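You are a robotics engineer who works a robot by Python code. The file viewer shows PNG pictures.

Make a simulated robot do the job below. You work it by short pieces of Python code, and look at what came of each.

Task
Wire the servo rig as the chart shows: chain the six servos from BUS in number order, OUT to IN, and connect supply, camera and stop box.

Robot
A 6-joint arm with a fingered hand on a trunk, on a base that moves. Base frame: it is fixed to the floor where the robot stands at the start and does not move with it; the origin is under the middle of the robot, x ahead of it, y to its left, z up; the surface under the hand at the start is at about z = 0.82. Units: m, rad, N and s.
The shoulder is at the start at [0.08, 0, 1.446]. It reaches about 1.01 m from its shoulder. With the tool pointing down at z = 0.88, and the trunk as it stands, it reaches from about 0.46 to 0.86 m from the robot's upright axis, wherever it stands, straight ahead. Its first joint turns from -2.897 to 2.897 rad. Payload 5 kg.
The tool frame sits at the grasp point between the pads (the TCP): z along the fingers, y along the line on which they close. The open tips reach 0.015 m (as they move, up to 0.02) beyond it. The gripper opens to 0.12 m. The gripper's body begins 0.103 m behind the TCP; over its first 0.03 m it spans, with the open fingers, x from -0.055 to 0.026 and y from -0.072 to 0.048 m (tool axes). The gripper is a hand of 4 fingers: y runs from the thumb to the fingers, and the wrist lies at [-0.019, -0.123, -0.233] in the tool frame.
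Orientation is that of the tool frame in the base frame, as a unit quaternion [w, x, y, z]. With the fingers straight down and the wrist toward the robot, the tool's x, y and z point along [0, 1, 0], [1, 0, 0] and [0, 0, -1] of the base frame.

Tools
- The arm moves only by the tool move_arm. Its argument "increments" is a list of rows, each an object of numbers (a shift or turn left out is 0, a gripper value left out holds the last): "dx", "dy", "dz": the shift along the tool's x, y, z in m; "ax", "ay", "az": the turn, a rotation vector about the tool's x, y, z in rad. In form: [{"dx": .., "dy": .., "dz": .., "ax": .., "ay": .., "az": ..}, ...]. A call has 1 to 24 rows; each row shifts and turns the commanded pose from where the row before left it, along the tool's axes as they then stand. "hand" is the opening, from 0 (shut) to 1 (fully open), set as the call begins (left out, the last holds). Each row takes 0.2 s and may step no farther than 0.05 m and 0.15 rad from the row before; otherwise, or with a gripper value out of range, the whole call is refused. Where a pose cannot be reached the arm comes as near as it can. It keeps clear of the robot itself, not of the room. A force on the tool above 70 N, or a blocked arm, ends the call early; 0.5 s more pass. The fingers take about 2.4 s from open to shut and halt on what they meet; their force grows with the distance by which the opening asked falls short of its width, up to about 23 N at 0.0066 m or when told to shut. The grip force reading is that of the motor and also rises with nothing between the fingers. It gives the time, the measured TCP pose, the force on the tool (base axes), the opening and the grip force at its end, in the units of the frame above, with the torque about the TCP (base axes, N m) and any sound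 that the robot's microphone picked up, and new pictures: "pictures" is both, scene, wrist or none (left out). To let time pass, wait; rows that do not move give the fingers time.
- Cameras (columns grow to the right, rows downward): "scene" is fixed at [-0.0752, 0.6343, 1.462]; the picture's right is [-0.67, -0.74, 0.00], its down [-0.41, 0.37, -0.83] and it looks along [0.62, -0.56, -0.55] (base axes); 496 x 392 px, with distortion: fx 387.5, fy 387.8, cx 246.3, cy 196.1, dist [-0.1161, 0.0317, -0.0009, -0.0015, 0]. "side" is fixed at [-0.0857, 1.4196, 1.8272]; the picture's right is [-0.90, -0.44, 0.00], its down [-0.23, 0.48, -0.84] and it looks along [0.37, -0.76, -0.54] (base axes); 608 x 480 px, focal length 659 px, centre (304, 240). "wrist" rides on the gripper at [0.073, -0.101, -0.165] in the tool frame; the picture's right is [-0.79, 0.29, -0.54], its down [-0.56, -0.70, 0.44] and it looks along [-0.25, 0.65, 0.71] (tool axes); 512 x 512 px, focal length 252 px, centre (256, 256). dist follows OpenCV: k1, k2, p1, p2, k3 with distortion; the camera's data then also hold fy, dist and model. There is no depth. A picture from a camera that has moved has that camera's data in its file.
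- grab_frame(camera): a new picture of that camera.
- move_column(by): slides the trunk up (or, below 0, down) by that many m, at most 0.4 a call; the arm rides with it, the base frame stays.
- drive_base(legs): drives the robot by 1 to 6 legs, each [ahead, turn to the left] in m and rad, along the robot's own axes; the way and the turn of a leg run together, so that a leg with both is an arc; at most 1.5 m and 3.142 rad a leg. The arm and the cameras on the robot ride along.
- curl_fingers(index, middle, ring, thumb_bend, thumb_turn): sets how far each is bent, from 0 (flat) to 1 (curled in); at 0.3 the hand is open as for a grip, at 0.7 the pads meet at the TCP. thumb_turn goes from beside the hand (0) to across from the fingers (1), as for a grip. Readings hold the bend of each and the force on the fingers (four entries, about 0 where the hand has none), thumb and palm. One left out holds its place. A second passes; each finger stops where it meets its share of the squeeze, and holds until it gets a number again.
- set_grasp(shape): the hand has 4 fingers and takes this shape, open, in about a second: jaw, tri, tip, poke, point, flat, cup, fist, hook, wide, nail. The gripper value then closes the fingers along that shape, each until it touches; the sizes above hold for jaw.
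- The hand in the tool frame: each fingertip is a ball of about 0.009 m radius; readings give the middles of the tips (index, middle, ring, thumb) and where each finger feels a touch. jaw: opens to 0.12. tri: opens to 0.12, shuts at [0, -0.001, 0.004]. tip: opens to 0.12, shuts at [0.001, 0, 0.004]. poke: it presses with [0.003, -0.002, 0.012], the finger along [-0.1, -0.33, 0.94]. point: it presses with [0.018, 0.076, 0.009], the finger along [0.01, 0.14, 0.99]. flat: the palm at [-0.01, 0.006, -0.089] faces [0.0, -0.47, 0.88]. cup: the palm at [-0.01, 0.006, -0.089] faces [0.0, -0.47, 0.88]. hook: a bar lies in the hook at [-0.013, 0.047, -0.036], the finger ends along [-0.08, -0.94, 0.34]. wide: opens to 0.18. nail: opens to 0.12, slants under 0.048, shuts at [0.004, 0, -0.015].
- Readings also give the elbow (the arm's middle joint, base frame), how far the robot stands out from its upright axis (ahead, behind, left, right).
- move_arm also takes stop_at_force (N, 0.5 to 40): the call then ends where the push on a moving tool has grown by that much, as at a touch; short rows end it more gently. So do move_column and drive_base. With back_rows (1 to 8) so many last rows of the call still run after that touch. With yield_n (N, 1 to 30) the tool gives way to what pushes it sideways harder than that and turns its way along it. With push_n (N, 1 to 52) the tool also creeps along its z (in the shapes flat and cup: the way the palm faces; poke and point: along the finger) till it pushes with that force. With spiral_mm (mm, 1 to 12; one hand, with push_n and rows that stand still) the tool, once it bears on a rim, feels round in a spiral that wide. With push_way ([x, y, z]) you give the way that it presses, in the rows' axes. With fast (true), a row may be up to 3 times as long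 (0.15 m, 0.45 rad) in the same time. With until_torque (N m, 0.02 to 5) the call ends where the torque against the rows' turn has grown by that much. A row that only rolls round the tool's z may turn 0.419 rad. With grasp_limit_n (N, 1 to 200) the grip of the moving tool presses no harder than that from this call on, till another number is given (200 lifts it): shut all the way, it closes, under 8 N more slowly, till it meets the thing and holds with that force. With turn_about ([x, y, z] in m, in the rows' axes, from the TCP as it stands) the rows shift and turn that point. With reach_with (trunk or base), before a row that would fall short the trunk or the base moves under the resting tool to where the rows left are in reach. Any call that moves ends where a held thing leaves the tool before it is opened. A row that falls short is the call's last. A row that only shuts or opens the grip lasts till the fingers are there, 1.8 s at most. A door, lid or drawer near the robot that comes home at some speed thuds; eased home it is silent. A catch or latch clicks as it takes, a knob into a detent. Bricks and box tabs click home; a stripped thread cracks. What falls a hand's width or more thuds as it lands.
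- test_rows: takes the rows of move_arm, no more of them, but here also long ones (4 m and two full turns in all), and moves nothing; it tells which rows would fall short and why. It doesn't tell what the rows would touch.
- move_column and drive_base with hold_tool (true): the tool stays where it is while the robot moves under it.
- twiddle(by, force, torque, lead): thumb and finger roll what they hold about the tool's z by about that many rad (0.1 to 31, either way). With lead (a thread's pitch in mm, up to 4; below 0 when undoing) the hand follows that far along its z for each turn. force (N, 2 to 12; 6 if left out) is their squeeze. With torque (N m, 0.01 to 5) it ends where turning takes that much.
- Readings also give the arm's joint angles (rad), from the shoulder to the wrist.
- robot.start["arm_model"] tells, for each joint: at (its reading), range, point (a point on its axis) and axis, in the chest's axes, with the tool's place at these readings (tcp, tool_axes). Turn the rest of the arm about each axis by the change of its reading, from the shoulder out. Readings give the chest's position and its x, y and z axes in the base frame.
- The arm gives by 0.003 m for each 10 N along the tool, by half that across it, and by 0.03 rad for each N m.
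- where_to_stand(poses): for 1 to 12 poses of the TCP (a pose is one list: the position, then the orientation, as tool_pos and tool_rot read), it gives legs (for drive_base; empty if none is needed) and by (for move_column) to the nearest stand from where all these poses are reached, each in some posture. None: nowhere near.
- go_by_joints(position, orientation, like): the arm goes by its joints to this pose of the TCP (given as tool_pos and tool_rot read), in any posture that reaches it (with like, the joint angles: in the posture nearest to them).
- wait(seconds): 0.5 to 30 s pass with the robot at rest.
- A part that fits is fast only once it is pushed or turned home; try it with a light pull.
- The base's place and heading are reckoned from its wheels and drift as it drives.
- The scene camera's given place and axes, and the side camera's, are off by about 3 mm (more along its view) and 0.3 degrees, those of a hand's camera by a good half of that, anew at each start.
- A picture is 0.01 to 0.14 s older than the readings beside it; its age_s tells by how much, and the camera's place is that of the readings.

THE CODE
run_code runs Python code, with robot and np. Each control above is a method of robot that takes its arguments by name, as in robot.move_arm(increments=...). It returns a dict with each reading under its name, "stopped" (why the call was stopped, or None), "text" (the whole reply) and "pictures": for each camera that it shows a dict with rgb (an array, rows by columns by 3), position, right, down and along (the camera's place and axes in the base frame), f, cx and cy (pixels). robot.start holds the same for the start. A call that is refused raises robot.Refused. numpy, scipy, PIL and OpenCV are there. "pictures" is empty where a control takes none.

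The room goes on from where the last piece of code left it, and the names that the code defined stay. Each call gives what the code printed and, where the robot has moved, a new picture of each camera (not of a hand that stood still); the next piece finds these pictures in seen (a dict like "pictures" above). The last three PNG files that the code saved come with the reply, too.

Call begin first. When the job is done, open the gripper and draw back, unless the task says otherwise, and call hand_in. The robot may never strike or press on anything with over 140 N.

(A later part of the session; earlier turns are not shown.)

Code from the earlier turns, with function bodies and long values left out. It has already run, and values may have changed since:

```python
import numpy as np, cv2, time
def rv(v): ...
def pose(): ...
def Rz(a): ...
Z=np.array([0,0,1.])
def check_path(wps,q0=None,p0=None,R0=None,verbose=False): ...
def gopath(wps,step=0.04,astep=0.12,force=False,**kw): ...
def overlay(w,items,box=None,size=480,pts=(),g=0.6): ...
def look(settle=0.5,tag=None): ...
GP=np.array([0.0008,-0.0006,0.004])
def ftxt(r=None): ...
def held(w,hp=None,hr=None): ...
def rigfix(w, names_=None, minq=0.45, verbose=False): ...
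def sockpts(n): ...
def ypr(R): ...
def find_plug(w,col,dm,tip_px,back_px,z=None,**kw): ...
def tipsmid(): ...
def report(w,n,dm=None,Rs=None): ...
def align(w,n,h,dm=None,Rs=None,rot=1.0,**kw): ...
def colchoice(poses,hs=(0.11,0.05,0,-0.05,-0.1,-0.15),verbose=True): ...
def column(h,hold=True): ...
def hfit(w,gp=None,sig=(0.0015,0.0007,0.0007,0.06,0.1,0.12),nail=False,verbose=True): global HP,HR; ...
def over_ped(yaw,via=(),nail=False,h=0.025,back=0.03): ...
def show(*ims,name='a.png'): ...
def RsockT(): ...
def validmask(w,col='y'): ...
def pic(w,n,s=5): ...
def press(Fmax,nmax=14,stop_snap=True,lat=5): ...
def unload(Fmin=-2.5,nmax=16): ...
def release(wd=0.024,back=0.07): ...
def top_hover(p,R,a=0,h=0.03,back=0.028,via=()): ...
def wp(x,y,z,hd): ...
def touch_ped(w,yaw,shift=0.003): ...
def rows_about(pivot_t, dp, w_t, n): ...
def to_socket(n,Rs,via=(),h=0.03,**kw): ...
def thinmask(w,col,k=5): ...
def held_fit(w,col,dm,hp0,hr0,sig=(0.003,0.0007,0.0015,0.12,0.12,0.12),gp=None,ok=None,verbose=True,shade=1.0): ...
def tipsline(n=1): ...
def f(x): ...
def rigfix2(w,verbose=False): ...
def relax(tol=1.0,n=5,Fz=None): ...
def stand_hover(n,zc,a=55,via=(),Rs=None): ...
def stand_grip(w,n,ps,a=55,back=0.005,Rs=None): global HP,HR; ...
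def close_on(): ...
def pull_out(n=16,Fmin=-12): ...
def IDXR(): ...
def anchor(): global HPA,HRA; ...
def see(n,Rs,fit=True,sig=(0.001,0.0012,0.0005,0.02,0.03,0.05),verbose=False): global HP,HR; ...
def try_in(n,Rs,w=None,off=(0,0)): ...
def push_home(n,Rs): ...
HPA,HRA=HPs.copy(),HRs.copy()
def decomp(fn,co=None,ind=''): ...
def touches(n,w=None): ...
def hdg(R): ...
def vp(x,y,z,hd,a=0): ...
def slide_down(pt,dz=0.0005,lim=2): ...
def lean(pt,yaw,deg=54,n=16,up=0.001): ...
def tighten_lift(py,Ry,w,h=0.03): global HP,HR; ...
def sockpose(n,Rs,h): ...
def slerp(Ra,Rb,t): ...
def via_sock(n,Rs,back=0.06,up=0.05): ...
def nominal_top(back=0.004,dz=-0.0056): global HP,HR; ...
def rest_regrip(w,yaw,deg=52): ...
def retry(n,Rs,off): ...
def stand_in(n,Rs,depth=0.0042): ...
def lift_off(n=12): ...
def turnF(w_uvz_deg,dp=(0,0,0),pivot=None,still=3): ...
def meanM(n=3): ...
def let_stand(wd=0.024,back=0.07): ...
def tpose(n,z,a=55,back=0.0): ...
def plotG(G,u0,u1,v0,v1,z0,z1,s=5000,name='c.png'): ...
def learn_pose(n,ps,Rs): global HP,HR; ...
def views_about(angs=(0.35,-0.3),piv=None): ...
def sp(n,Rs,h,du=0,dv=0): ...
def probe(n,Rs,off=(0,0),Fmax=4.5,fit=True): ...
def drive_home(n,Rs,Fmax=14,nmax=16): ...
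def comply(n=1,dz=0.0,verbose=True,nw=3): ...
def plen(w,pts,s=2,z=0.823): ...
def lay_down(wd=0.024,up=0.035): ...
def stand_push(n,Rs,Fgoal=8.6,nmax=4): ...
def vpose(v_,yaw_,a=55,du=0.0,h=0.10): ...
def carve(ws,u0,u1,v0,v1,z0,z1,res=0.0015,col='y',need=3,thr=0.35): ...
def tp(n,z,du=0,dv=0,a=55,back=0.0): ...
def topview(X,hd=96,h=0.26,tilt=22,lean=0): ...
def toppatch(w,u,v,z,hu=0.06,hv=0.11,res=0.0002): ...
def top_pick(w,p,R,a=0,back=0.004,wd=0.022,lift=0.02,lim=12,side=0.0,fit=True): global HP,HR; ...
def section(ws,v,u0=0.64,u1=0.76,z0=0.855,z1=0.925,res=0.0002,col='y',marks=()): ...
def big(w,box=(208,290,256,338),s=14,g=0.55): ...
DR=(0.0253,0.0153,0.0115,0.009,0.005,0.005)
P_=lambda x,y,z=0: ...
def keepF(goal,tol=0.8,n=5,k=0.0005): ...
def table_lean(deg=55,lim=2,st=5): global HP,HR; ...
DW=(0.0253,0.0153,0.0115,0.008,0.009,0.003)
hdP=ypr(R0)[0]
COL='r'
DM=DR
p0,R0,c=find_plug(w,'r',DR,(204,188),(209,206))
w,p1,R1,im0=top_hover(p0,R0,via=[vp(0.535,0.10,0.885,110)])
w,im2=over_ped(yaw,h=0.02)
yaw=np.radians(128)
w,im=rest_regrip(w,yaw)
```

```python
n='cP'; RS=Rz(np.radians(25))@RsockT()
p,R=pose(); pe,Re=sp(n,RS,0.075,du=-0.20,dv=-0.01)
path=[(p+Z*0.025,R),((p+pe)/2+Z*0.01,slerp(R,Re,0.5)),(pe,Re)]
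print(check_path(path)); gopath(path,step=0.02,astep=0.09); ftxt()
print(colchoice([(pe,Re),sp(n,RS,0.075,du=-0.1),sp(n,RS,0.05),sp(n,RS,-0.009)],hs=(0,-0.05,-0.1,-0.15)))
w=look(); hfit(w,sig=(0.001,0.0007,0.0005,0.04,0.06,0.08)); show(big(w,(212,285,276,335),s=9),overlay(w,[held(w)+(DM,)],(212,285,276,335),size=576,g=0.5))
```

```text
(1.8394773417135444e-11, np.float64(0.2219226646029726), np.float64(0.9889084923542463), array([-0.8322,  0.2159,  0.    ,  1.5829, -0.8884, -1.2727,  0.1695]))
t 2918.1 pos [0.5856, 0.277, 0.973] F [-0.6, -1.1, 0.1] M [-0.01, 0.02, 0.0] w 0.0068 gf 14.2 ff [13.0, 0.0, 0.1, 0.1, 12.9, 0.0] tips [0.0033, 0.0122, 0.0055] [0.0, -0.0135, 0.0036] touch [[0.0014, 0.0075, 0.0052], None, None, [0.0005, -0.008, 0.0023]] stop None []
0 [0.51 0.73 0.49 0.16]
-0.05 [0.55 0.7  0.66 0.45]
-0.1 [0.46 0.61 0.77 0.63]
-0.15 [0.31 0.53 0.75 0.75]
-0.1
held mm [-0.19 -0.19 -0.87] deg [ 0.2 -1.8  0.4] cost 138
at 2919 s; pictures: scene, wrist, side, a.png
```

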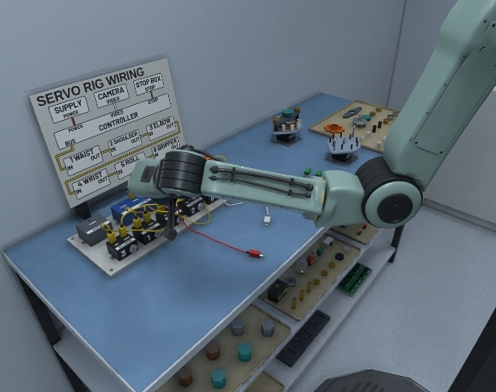

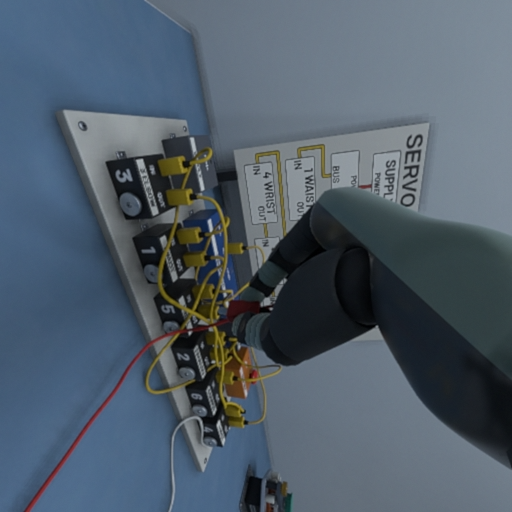

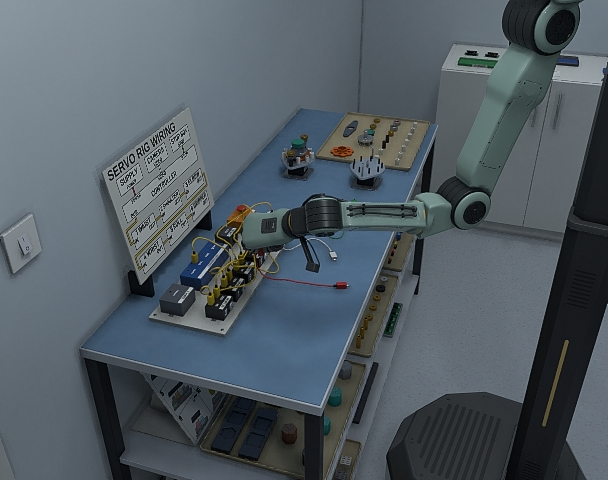

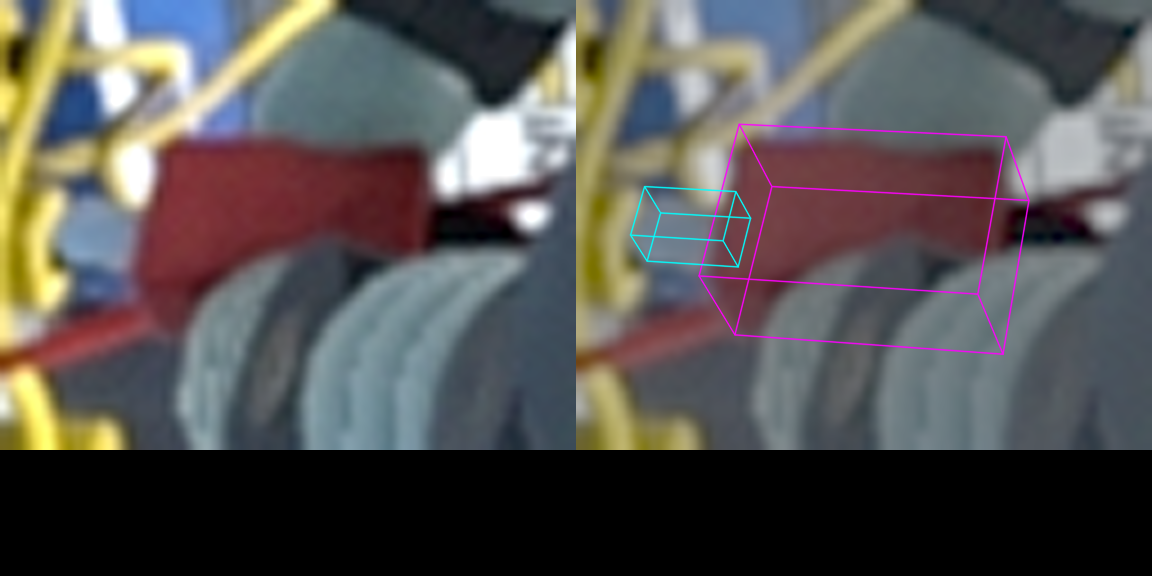

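```python
HP,HR=HPA.copy(),HRA.copy()
column(-0.1)
path=[sp(n,RS,0.075,du=-0.1,dv=-0.01),sp(n,RS,0.06,du=-0.03,dv=-0.005),sp(n,RS,0.035)]
print(check_path(path)); gopath(path,step=0.012,astep=0.09,stop_at_force=4)
w,t,e=see(n,RS,fit=False,verbose=True); ftxt(); show(overlay(w,[held(w)+(DM,)],(160,240,310,390),size=750,pts=sockpts(n)))
```

```text
(1.4538850766060084e-08, np.float64(0.20158497113344143), np.float64(0.9897522193854917), array([-0.6414,  0.7146,  0.    ,  1.091 , -0.7951, -1.1385,  0.0319]))
rigfix [('supP', 0.97), ('cP', 0.96), ('cV', 0.96), ('cS', 0.86)] [ 0.37  1.1  -0.18] 0.51
tip-socket uvz mm [ 0.32  0.54 34.91] tilt about u,v,z deg [-0.2 -0.1 -0.1]
t 2931.3 pos [0.7805, 0.3141, 0.9366] F [-0.35, -0.21, -0.22] M [0.0, -0.04, 0.02] w 0.0065 gf 13.8 ff [12.9, 0.1, 0.0, 0.0, 13.1, 0.1] tips [0.003, 0.0112, 0.0048] [0.0, -0.0135, 0.0036] touch [[0.0022, 0.0084, 0.0044], None, None, [0.0018, -0.0077, 0.0034]] stop None []
at 2931 s; pictures: scene, wrist, side, a.png
```

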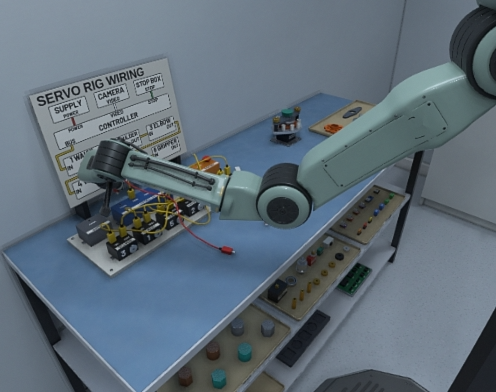

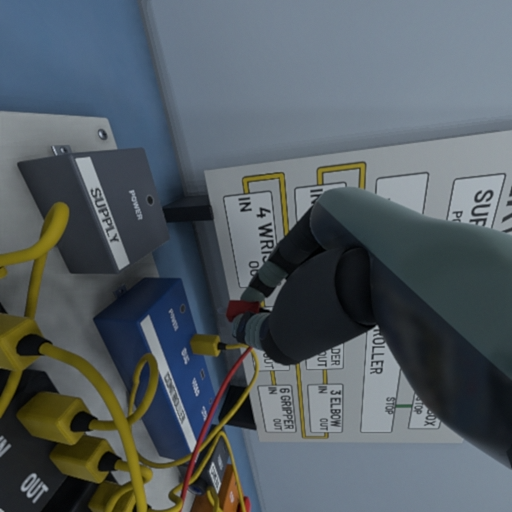

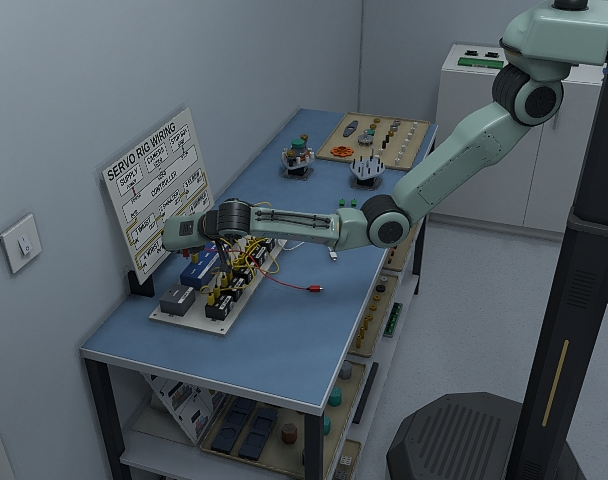

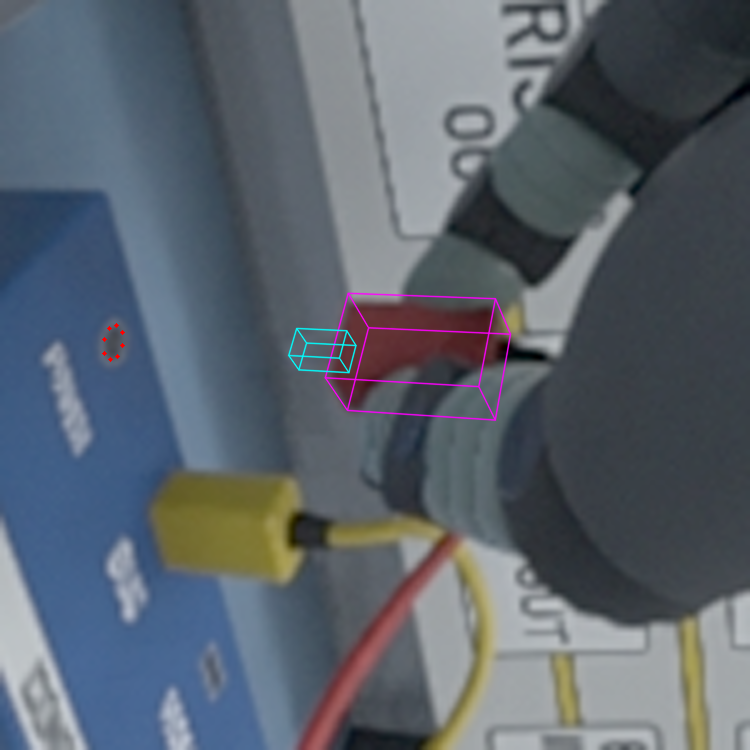

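```python
w,t,e=see(n,RS,fit=True,verbose=True); im1=overlay(w,[held(w)+(DM,)],(212,285,276,335),size=576,g=0.45); show(big(w,(212,285,276,335),s=9),im1); print((HR.T@(HP-GP)*1000).round(1),tipsmid()-GP)
```

```text
rigfix [('supP', 0.97), ('cP', 0.96), ('cV', 0.96), ('cS', 0.86)] [ 0.33  1.09 -0.2 ] 0.52
held mm [-0.12  0.28 -0.7 ] deg [ 0.4 -1.2  0. ] cost 102
tip-socket uvz mm [ 0.08  0.28 35.  ] tilt about u,v,z deg [ 0.9  0.5 -0.5]
[ 5.  -0.5 -1.3] [ 0.0007 -0.0006  0.0002]
at 2932 s; pictures: scene, wrist, side, a.png
```

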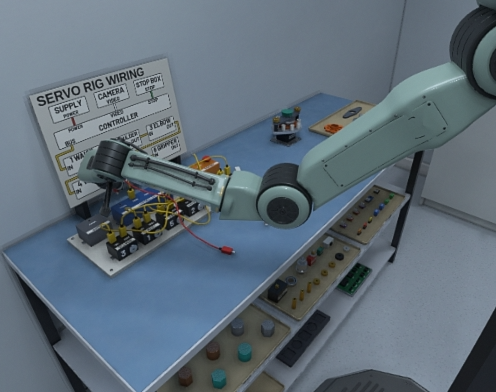

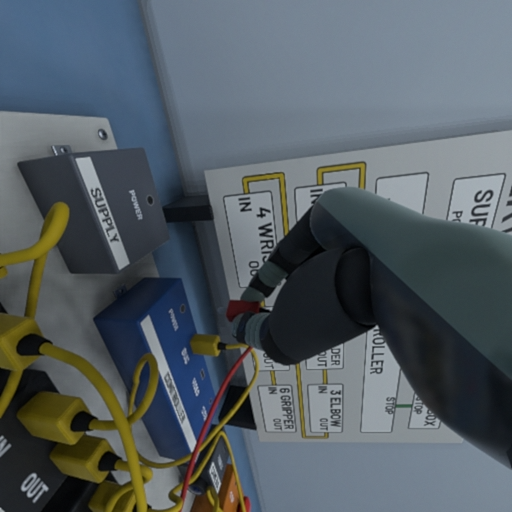

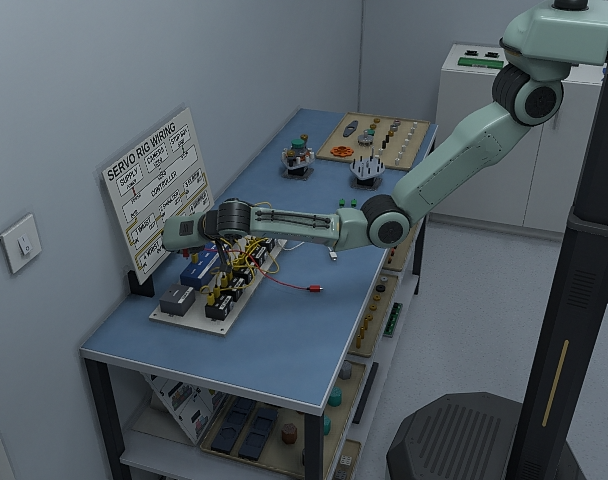

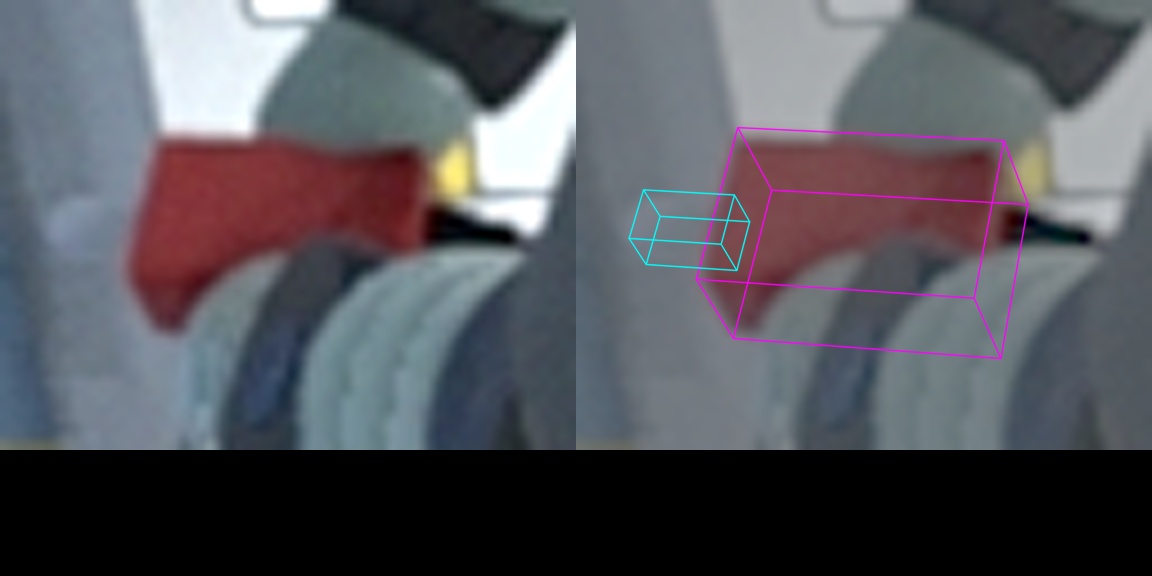

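```python
anchor(); align(w,n,0.012,Rs=RS,step=0.005,stop_at_force=3); ftxt()
w,t,F,im=probe(n,RS,fit=False); ftxt(); show(im); cv2.imwrite('b.png',big(w,s=10)[...,::-1])
```

```text
t 2933.3 pos [0.7806, 0.3149, 0.9127] F [-0.5, -0.1, -0.5] M [-0.01, 0.02, 0.0] w 0.0065 gf 13.8 ff [13.2, 0.0, 0.0, 0.0, 13.2, 0.1] tips [0.003, 0.0112, 0.0048] [0.0, -0.0135, 0.0036] touch [[0.0018, 0.0075, 0.0045], None, None, [0.0011, -0.0079, 0.0029]] stop None []
tip-socket uvz mm [ 1.18  0.39 11.9 ] tilt about u,v,z deg [0.4 0.2 0. ]
tip-socket uvz mm [0.28 0.15 2.12] tilt about u,v,z deg [0.5 0.1 0.1]
1.1:0.0(0.3,-0.3) 0.1:0.1(-0.3,-0.4) -0.9:0.6(-0.1,-0.2) -1.9:0.8(-0.2,-0.1) -2.9:0.9(0.4,0.4) -3.9:1.8(-0.7,-0.2) -4.9:1.3(-0.5,-0.3) -5.9:1.2(-0.4,0.1) -6.9:1.6(-0.8,0.1) -7.9:1.8(-0.1,-0.2) -8.9:3.8(-0.7,0.3) -9.9:4.2(-0.2,0.3)
no rigfix
tip-socket uvz mm [-2.49 -2.33 -7.06] tilt about u,v,z deg [ 0.2 -0.1  0.1]
t 2948.9 pos [0.7782, 0.3125, 0.8936] F [-0.2, 0.74, 3.54] M [-0.02, -0.01, 0.0] w 0.0053 gf 14.1 ff [14.7, 0.0, 0.0, 0.0, 14.4, 0.0] tips [0.0017, 0.0121, 0.005] [0.0004, -0.013, 0.0028] touch [[0.0019, 0.009, 0.0051], None, None, [-0.0003, -0.0052, 0.0042]] stop None []
at 2949 s; pictures: scene, wrist, side, a.png, b.png
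```

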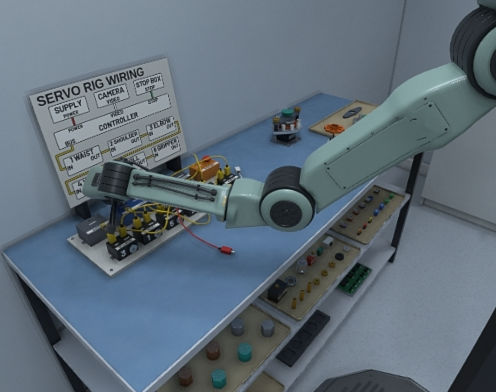

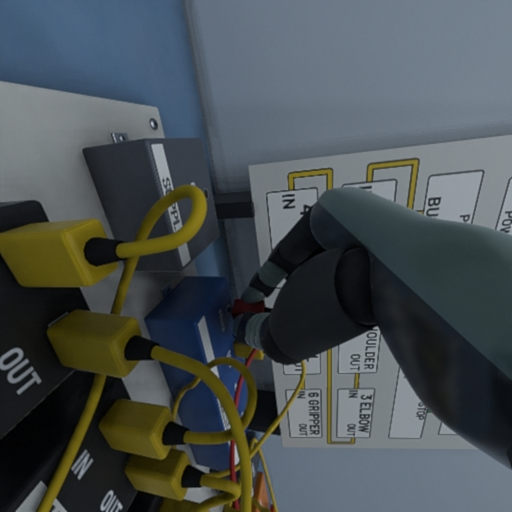

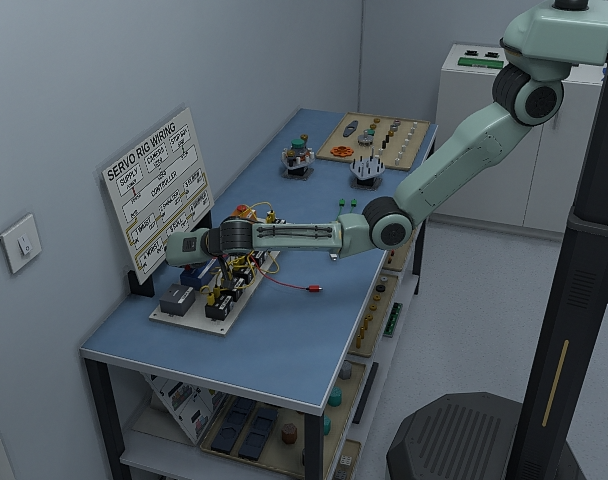

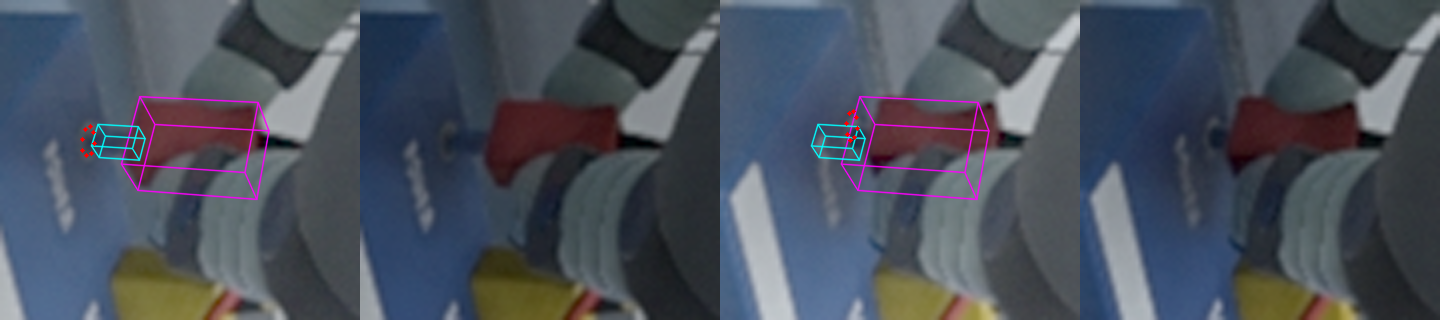

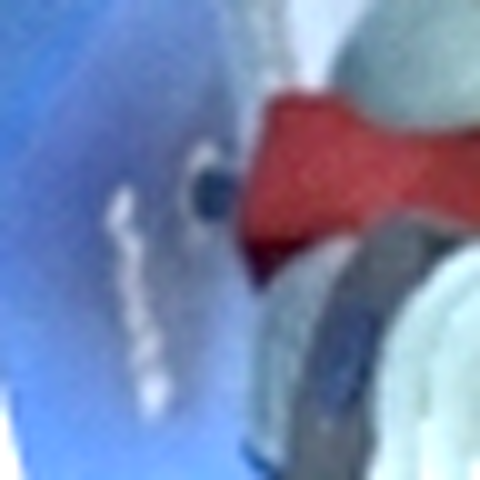

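```python
w=look(); w,k=rigfix(w,['supP','cV','cS'],minq=0.3,verbose=True); ftxt()
HP0,HR0=HP.copy(),HR.copy(); ims=[big(w,(208,280,280,340),s=8)]
for dx,dz,pit in ((-0.0045,-0.002,0),(-0.0045,-0.003,15),(-0.0045,-0.003,-15)):
    HR=HR0@rv([0,np.radians(pit),0]); HP=GP+HR@(HR0.T@(HP0-GP)+np.array([dx,0,dz]))
    HP,HR=held_fit(w,COL,DM,HP,HR,sig=(0.003,0.0007,0.003,0.1,0.3,0.1),gp=GP)
    print((HR.T@(HP-GP)*1000).round(1),'a_rel',np.degrees(np.arctan2(HR[2,0],HR[0,0])).round(1)); report(w,n,Rs=RS)
    ims.append(overlay(w,[held(w)+(DM,)],(208,280,280,340),size=576,pts=sockpts(n),g=0.45))
HP,HR=HP0,HR0
cv2.imwrite('a.png',np.vstack([np.hstack([i[:480,:576] for i in ims[:2]]),np.hstack([i[:480,:576] for i in ims[2:]])])[...,::-1])
```

```text
rigfix: none
t 2949.4 pos [0.7782, 0.3125, 0.8936] F [0.19, 0.95, 3.71] M [0.01, -0.01, 0.01] w 0.0053 gf 13.4 ff [14.7, 0.0, 0.0, 0.1, 14.4, 0.0] tips [0.0017, 0.0121, 0.005] [0.0004, -0.013, 0.0028] touch [[0.0017, 0.0103, 0.0051], None, None, [-0.0004, -0.0061, 0.0041]] stop None []
held mm [ 0.42 -1.3   3.75] deg [ 1.9  8.3 -0.5] cost 43
[ 0.4 -1.7  0.5] a_rel 54.1
tip-socket uvz mm [-0.7  -3.1  -2.26] tilt about u,v,z deg [-7.2 -4.  -1.8]
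held mm [ 2.05 -1.81  0.56] deg [-9.5 -9.1 -6.4] cost 59
[ 2.8 -2.2 -4.4] a_rel 50.7
tip-socket uvz mm [ 3.83 -4.75 -3.97] tilt about u,v,z deg [-2.9 -7.2 10.3]
held mm [ 0.66 -1.05  3.78] deg [ 7.3  9.5 -0.5] cost 39
[ 0.6 -1.1 -0.4] a_rel 40.3
tip-socket uvz mm [-3.35  0.5  -2.53] tilt about u,v,z deg [ 5.   2.7 -7.1]
at 2949 s; pictures: scene, wrist, side, a.png
```

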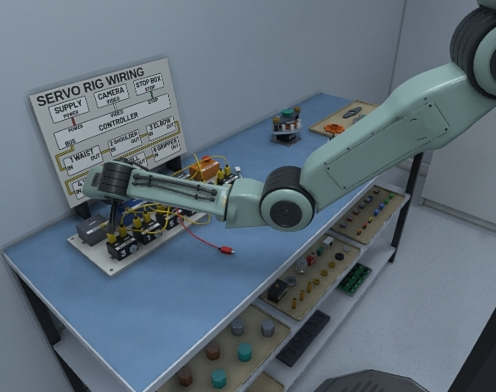

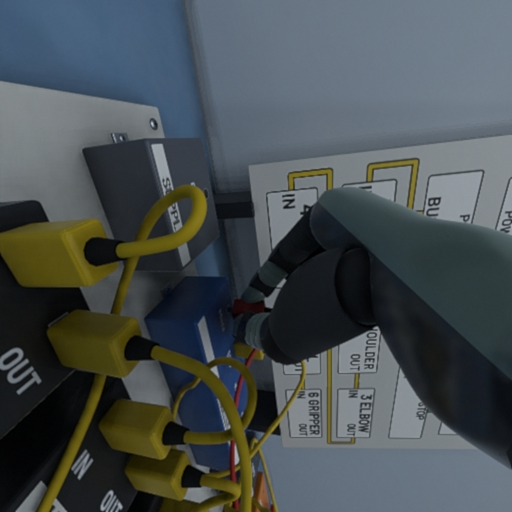

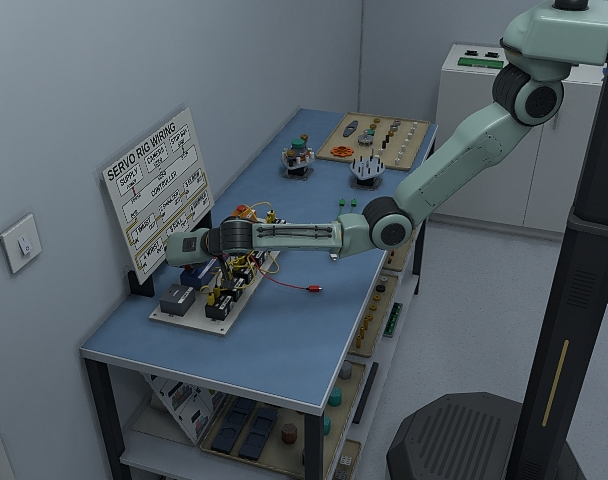

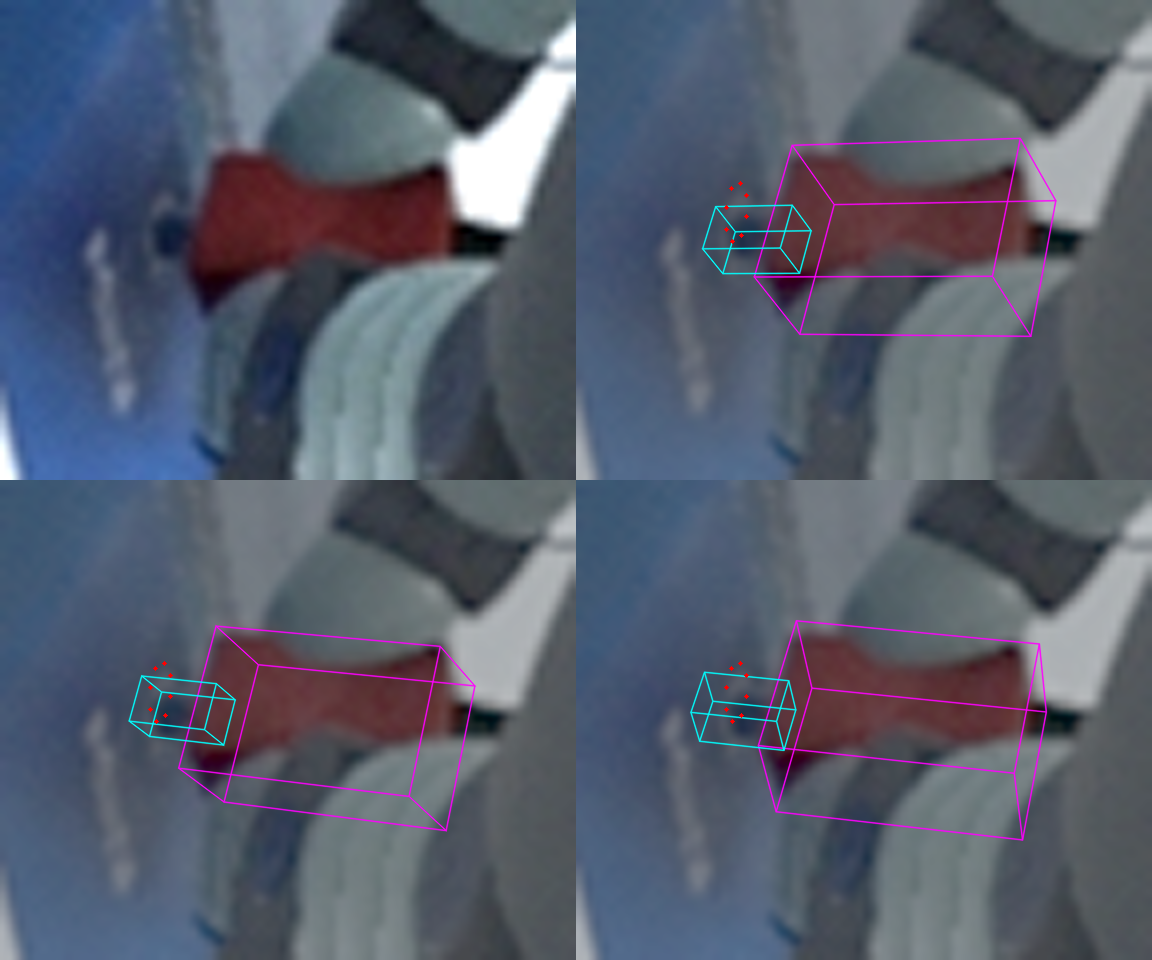

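```python
ims=[]
for i in range(3):
    F,sn=comply(1,-0.0008); w=look(); ims.append(big(w,(208,280,280,340),s=6)); ftxt()
    if sn or F[2]>9: break
show(*ims)
```

```text
F [0.2 1.2 3.7] M [-0.026 -0.026 -0.006] turn [-0.2 -0.2 -0. ] -> [-0.8  0.4  5.8] []
t 2952.5 pos [0.7784, 0.3136, 0.8931] F [-1.7, 0.42, 5.91] M [-0.05, 0.0, -0.05] w 0.0053 gf 14.1 ff [14.0, 0.0, 0.0, 0.0, 15.7, 0.2] tips [0.0017, 0.0121, 0.005] [-0.0012, -0.0131, 0.0034] touch [[0.0019, 0.01, 0.0054], None, None, [-0.0006, -0.0065, 0.0035]] stop None []
F [-1.4  0.3  5.7] M [-0.01  -0.024 -0.009] turn [-0.  -0.1 -0. ] -> [-1.8  0.5  7.4] []
t 2955.6 pos [0.7785, 0.3136, 0.8929] F [-1.63, 0.1, 7.73] M [-0.01, 0.02, 0.04] w 0.0053 gf 14.0 ff [14.1, 0.0, 0.0, 0.0, 16.0, 0.0] tips [0.0017, 0.0121, 0.005] [-0.0012, -0.0131, 0.0034] touch [[0.0027, 0.0095, 0.005], None, None, [0.0008, -0.0064, 0.004]] stop None []
F [-1.8  0.1  7.3] M [ 0.01  -0.014  0.019] turn [ 0.  -0.   0.6] -> [-0.1  0.3  7.1] []
t 2958.7 pos [0.7778, 0.3153, 0.8935] F [-0.16, 0.08, 7.15] M [-0.02, -0.03, -0.01] w 0.0053 gf 13.6 ff [14.6, 0.1, 0.0, 0.1, 15.0, 0.0] tips [0.0017, 0.0121, 0.005] [-0.0012, -0.0131, 0.0034] touch [[0.0015, 0.0101, 0.0051], None, None, [-0.0003, -0.0057, 0.0034]] stop None []
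at 2959 s; pictures: scene, wrist, side, a.png
```

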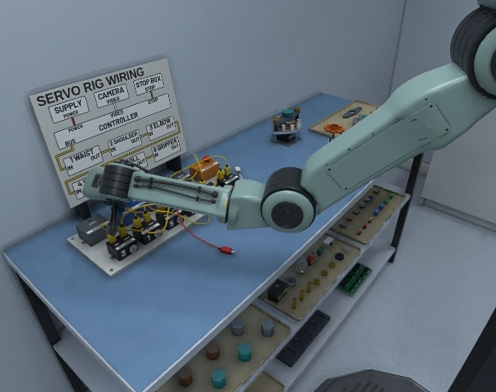

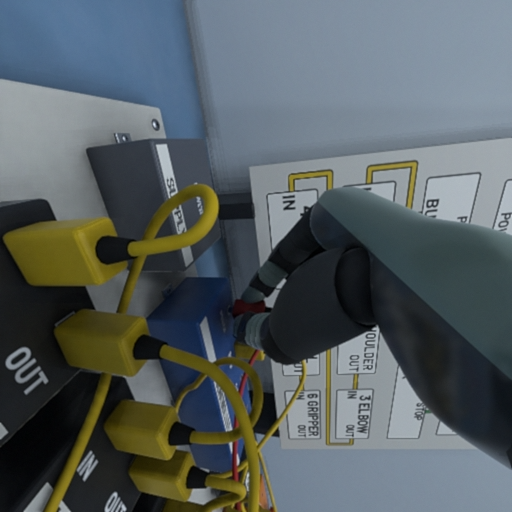

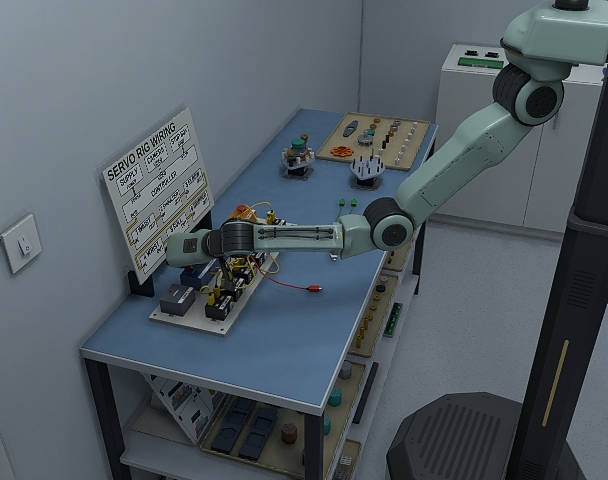

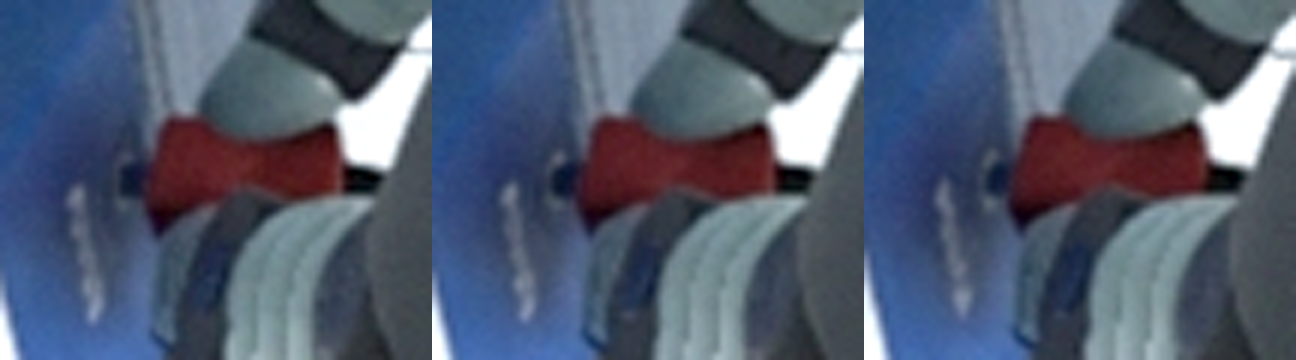

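```python
for f in [comply, drive_home, probe, release, let_stand, stand_push]:
    try:
        print('-----',f.__name__)
        decomp(f)
    except Exception as e:
        print(e)
```

```text
----- comply
def comply (n=1, dz=0.0, verbose=True, nw=3)
  L24: for(range(n))>L706; i=it; _=meanM(nw); F=_0; M=_1; db=<fn>; a=[np.clip((db(M[0],0.022)*50),-2,2),np.clip((db(M[1],0.022)*50),-2,2),np.clip((db(M[2],0.012)*85),-3,3)]; dp=(((U*np.clip((db(F[0],0.4)*0.0003),-0.0007,0.0007))+(V*np.clip((db(F[1],0.4)*0.0003),-0.0007,0.0007)))+(Z*dz)); F2=turnF(a,dp); ex=extra(); if(verbose)TRUE>L532; >L24; L532: print('F',F.round(1),'M',M.round(3),'turn',np.round(a,1),'->',F2.round(1),ex); >L24; L706: range(n); return (any,<fn>(ex()));
----- drive_home
def drive_home (n, Rs, Fmax=14, nmax=16)
  log=[]; sn=False; F=np.zeros(3); L74: for(range(nmax))>L420; i=it; if((F[2]>8.0))TRUE>L162; if((np.hypot(F[0],F[1])>1.8))FALSE>L192; L162: _=comply(1,-0.0007); F=_0; sn=_1; >L270; L192: F=stepF((0, 0, -0.001)); sn=<fn>(extra()()); L270: log.append(('%.1f/%.1f'%(F[2],((S['tool_pos'][2]*1000)%100)))); if(sn)TRUE>L416; if((F[2]>Fmax))TRUE>L416; if(S['stopped'])TRUE>L416; >L74; L416: >L424; L420: range(nmax); L424: if(sn)FALSE>L486; >L488; L486: L488: 'drive'(' '.join(log),'SNAP','NO SNAP'); if(sn)TRUE>L566; _=see(n,Rs,fit=False); w=_0; t=_1; e=_2; return (False,pic(w,n,4)); L566: _=press(11,nmax=4,stop_snap=False); F=_0; _=_1; _=see(n,Rs,fit=False); w=_0; t=_1; e=_2; F=unload(Fmin=-1.8); return ((F[2]<-1.8),pic(w,n,4));
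----- probe
def probe (n, Rs, off=(0, 0), Fmax=4.5, fit=True)
  _=see(n,Rs,fit=False); w=_0; t=_1; e=_2; o=((U*off[0])+(V*off[1])); rel((np.array([-t[0],-t[1],(0.0025-t[2])])+o)); _=see(n,Rs,fit=False); w=_0; t=_1; e=_2; L226: for(range(2))>L434; k_=it; if((np.linalg.norm((t-o)[None:2])>0.0004))TRUE>L316; >L226; L316: rel((np.array([-t[0],-t[1],0])+o)); _=see(n,Rs,fit=False); w=_0; t=_1; e=_2; >L226; L434: range(2); im1=pic(w,n,4); z=(t[2]*1000); log=[]; L502: for(range(12))>L624; i=it; F=stepF((0, 0, -0.001)); z=(z-=1); log.append((z,F[2],F[0],F[1])); if((F[2]>Fmax))TRUE>L620; >L502; L620: range(12); >L628; L624: L628: ' '.join(<fn>(log())); _=see(n,Rs,fit=fit); w=_0; t=_1; e=_2; return (w,t,F,np.hstack([im1,pic(w,n,4)]));
----- release
def release (wd=0.024, back=0.07)
  F=stepF((0, 0, -0.002)); grip(wd,4); _=pose(); p=_0; R=_1; r=rel(((-R[((None,None),2)]*back)+(Z*0.008)),step=0.008,stop_at_force=3); if(r['stopped'])FALSE>L204; print('RETREAT STOPPED'); ftxt(); return None; L204: return None;
----- let_stand
def let_stand (wd=0.024, back=0.07)
  grip(wd,4); _=pose(); p=_0; R=_1; r=rel(((-R[((None,None),2)]*back)+(Z*0.008)),step=0.006,stop_at_force=2); if(r['stopped'])FALSE>L178; print('RETREAT STOPPED'); ftxt(); return None; L178: return None;
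----- stand_push
def stand_push (n, Rs, Fgoal=8.6, nmax=4)
  L24: for(range(nmax))>L124; i=it; _=comply(1,-0.0008); F=_0; sn=_1; if(sn)FALSE>L98; print('SNAPPED'); range(nmax); >L128; L98: if((F[2]>Fgoal))TRUE>L120; >L24; L120: >L128; L124: L128: _=see(n,Rs); w=_0; t=_1; e=_2; im=pic(w,n,4); F=unload(Fmin=-0.7); _=see(n,Rs); w=_0; t=_1; e=_2; F=relax(tol=0.7,n=4,Fz=2); return np.hstack([im,pic(w,n,4)]);
at 2959 s; pictures: none, as the robot has not moved
```

```python
w=robot.grab_frame(camera='wrist')['pictures']['wrist']
decomp(big); decomp(show); decomp(pic); decomp(see); decomp(anchor)
im0=big(w,(188,300,240,360))
print(type(im0), getattr(im0,'shape',None))
ftxt()
```

```text
def big (w, box=(208, 290, 256, 338), s=14, g=0.55)
  c=(w['rgb'][((box[1],box[3]),(box[0],box[2]))].astype(np.float32)/255); c=(np.clip((c/np.percentile(c,97)),0,1)**0.8); return cv2.resize((c*255).astype(np.uint8),None,fx=s,fy=s,interpolation=cv2.INTER_CUBIC);
def show (*ims, name='a.png')
  H=<fn>(ims()); L112: for(ims)>L206; i=it; >L112; L206: ims+np.pad(i,((0,(H-i.shape[0])),(0, 0),(0, 0))); i=i; Image.fromarray(np.hstack([])).save(name); return None; i=?;
def pic (w, n, s=5)
  return np.hstack([ovs(w,n,dm=DM,size=(90*s))[None:(80*s)],crop(w,(195, 275, 285, 355),s)]);
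def see (n, Rs, fit=True, sig=(0.001, 0.0012, 0.0005, 0.02, 0.03, 0.05), verbose=False)
  w=look(); _=rigfix2(w,verbose=verbose); w=_0; k=_1; if(k)TRUE>L80; print('no rigfix'); L80: if(fit)FALSE>L196; HP=HPA.copy(); HR=HRA.copy(); hfit(w,sig=sig,verbose=verbose); L196: _=report(w,n,Rs=Rs); t=_0; e=_1; return (w,t,e);
def anchor ()
  HPA=HP.copy(); HRA=HR.copy(); return None;
<class 'numpy.ndarray'> (840, 728, 3)
t 2958.7 pos [0.7778, 0.3153, 0.8935] F [-0.16, 0.08, 7.15] M [-0.02, -0.03, -0.01] w 0.0053 gf 13.6 ff [14.6, 0.1, 0.0, 0.1, 15.0, 0.0] tips [0.0017, 0.0121, 0.005] [-0.0012, -0.0131, 0.0034] touch [[0.0015, 0.0101, 0.0051], None, None, [-0.0003, -0.0057, 0.0034]] stop None []
at 2959 s; pictures: none, as the robot has not moved
```

```python
show(im0, w['rgb'])
```

```text
at 2959 s; pictures: a.png
```

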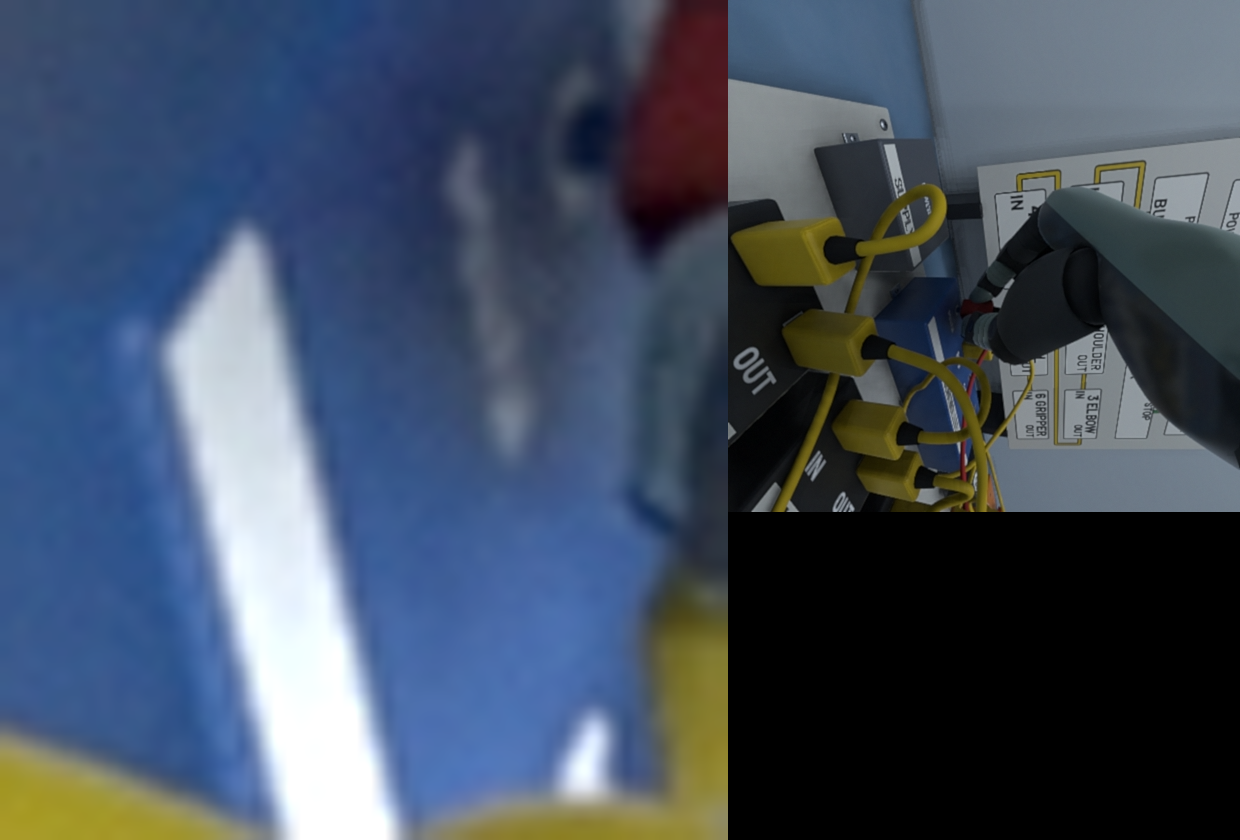

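```python
ims=[big(w,(208,280,280,340),8)]
for k in range(3):
    F,sn=comply(1,-0.0008)
    if sn or F[2]>12: break
w=look(); ims.append(big(w,(208,280,280,340),8))
ftxt()
show(*ims)
```

```text
F [-0.   0.2  7. ] M [-0.012 -0.03   0.023] turn [-0.  -0.4  0.9] -> [0.1 0.6 6.9] []
F [ 0.6 -0.1  7. ] M [ 0.011 -0.017 -0.028] turn [ 0.  -0.  -1.4] -> [-0.7 -0.5  6.9] []
F [-0.4 -0.4  6.9] M [ 0.006 -0.029  0.002] turn [ 0.  -0.3  0. ] -> [ 0.2 -0.3  6.9] []
t 2967.2 pos [0.7772, 0.3141, 0.8904] F [-0.22, 0.01, 6.5] M [-0.05, -0.03, -0.01] w 0.0052 gf 14.3 ff [13.3, 0.1, 0.0, 0.0, 13.9, 0.0] tips [0.0029, 0.0126, 0.0067] [0.0007, -0.0134, 0.0031] touch [[0.0023, 0.0103, 0.0052], None, None, [0.0008, -0.0064, 0.0041]] stop None [('heard', 'snap')]
at 2967 s; pictures: scene, wrist, side, a.png
```

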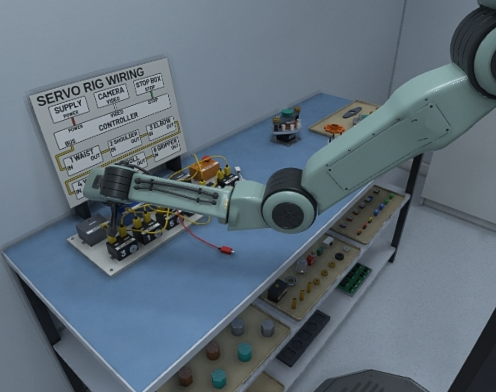

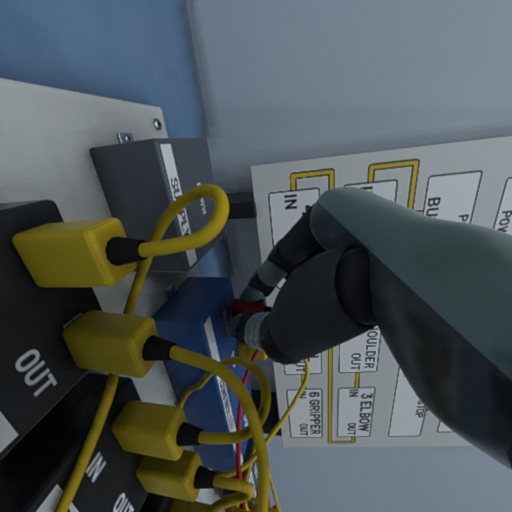

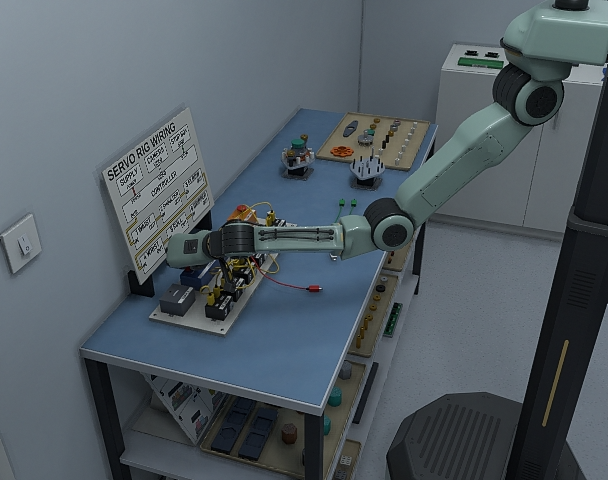

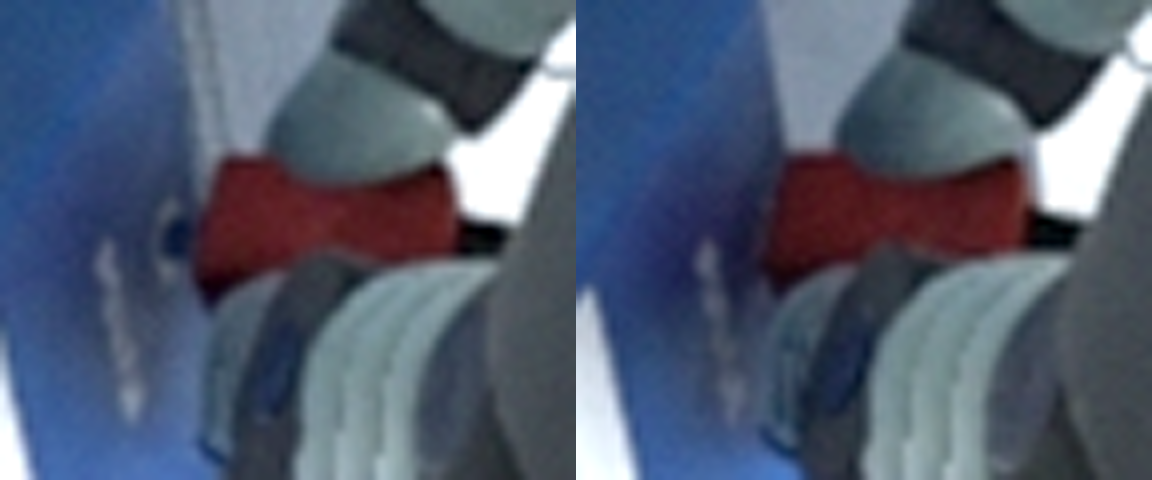

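```python
ims=[]
F,_=press(11,nmax=4,stop_snap=False)
w=look(); ims.append(big(w,(208,280,280,340),8)); ftxt()
F=unload(Fmin=-1.8)
w=look(); ims.append(big(w,(208,280,280,340),8)); ftxt()
print(F)
show(*ims)
```

```text
press 7.0/89.0 7.0/89.4 8.4/89.1 8.6/88.9 F [-1.9  0.4  8.6]
t 2971.7 pos [0.7768, 0.3142, 0.8889] F [-1.74, 0.55, 8.29] M [-0.08, 0.01, -0.03] w 0.0069 gf 13.8 ff [13.6, 0.0, 0.0, 0.0, 15.3, 0.0] tips [0.0022, 0.0117, 0.0049] [0.0002, -0.0135, 0.0035] touch [[0.0023, 0.0108, 0.0048], None, None, [0.0004, -0.0062, 0.0039]] stop None []
pull 7.3/88.9 5.7/89.1 4.2/87.7 3.0/87.8 3.0/87.8 1.8/87.9 0.9/88.0 -1.2/88.2 -3.6/89.5 F [-0.3  1.5 -3.6]
t 2980.3 pos [0.7776, 0.3132, 0.8896] F [-1.5, 0.56, -4.62] M [0.0, 0.05, -0.01] w 0.007 gf 14.0 ff [13.5, 0.0, 0.0, 0.0, 13.9, 0.0] tips [0.0022, 0.0117, 0.0049] [-0.0001, -0.0144, 0.0026] touch [[0.0016, 0.0102, 0.005], None, None, [0.0014, -0.0055, 0.0039]] stop None []
[-0.2576  1.4865 -3.62  ]
at 2980 s; pictures: scene, wrist, side, a.png
```

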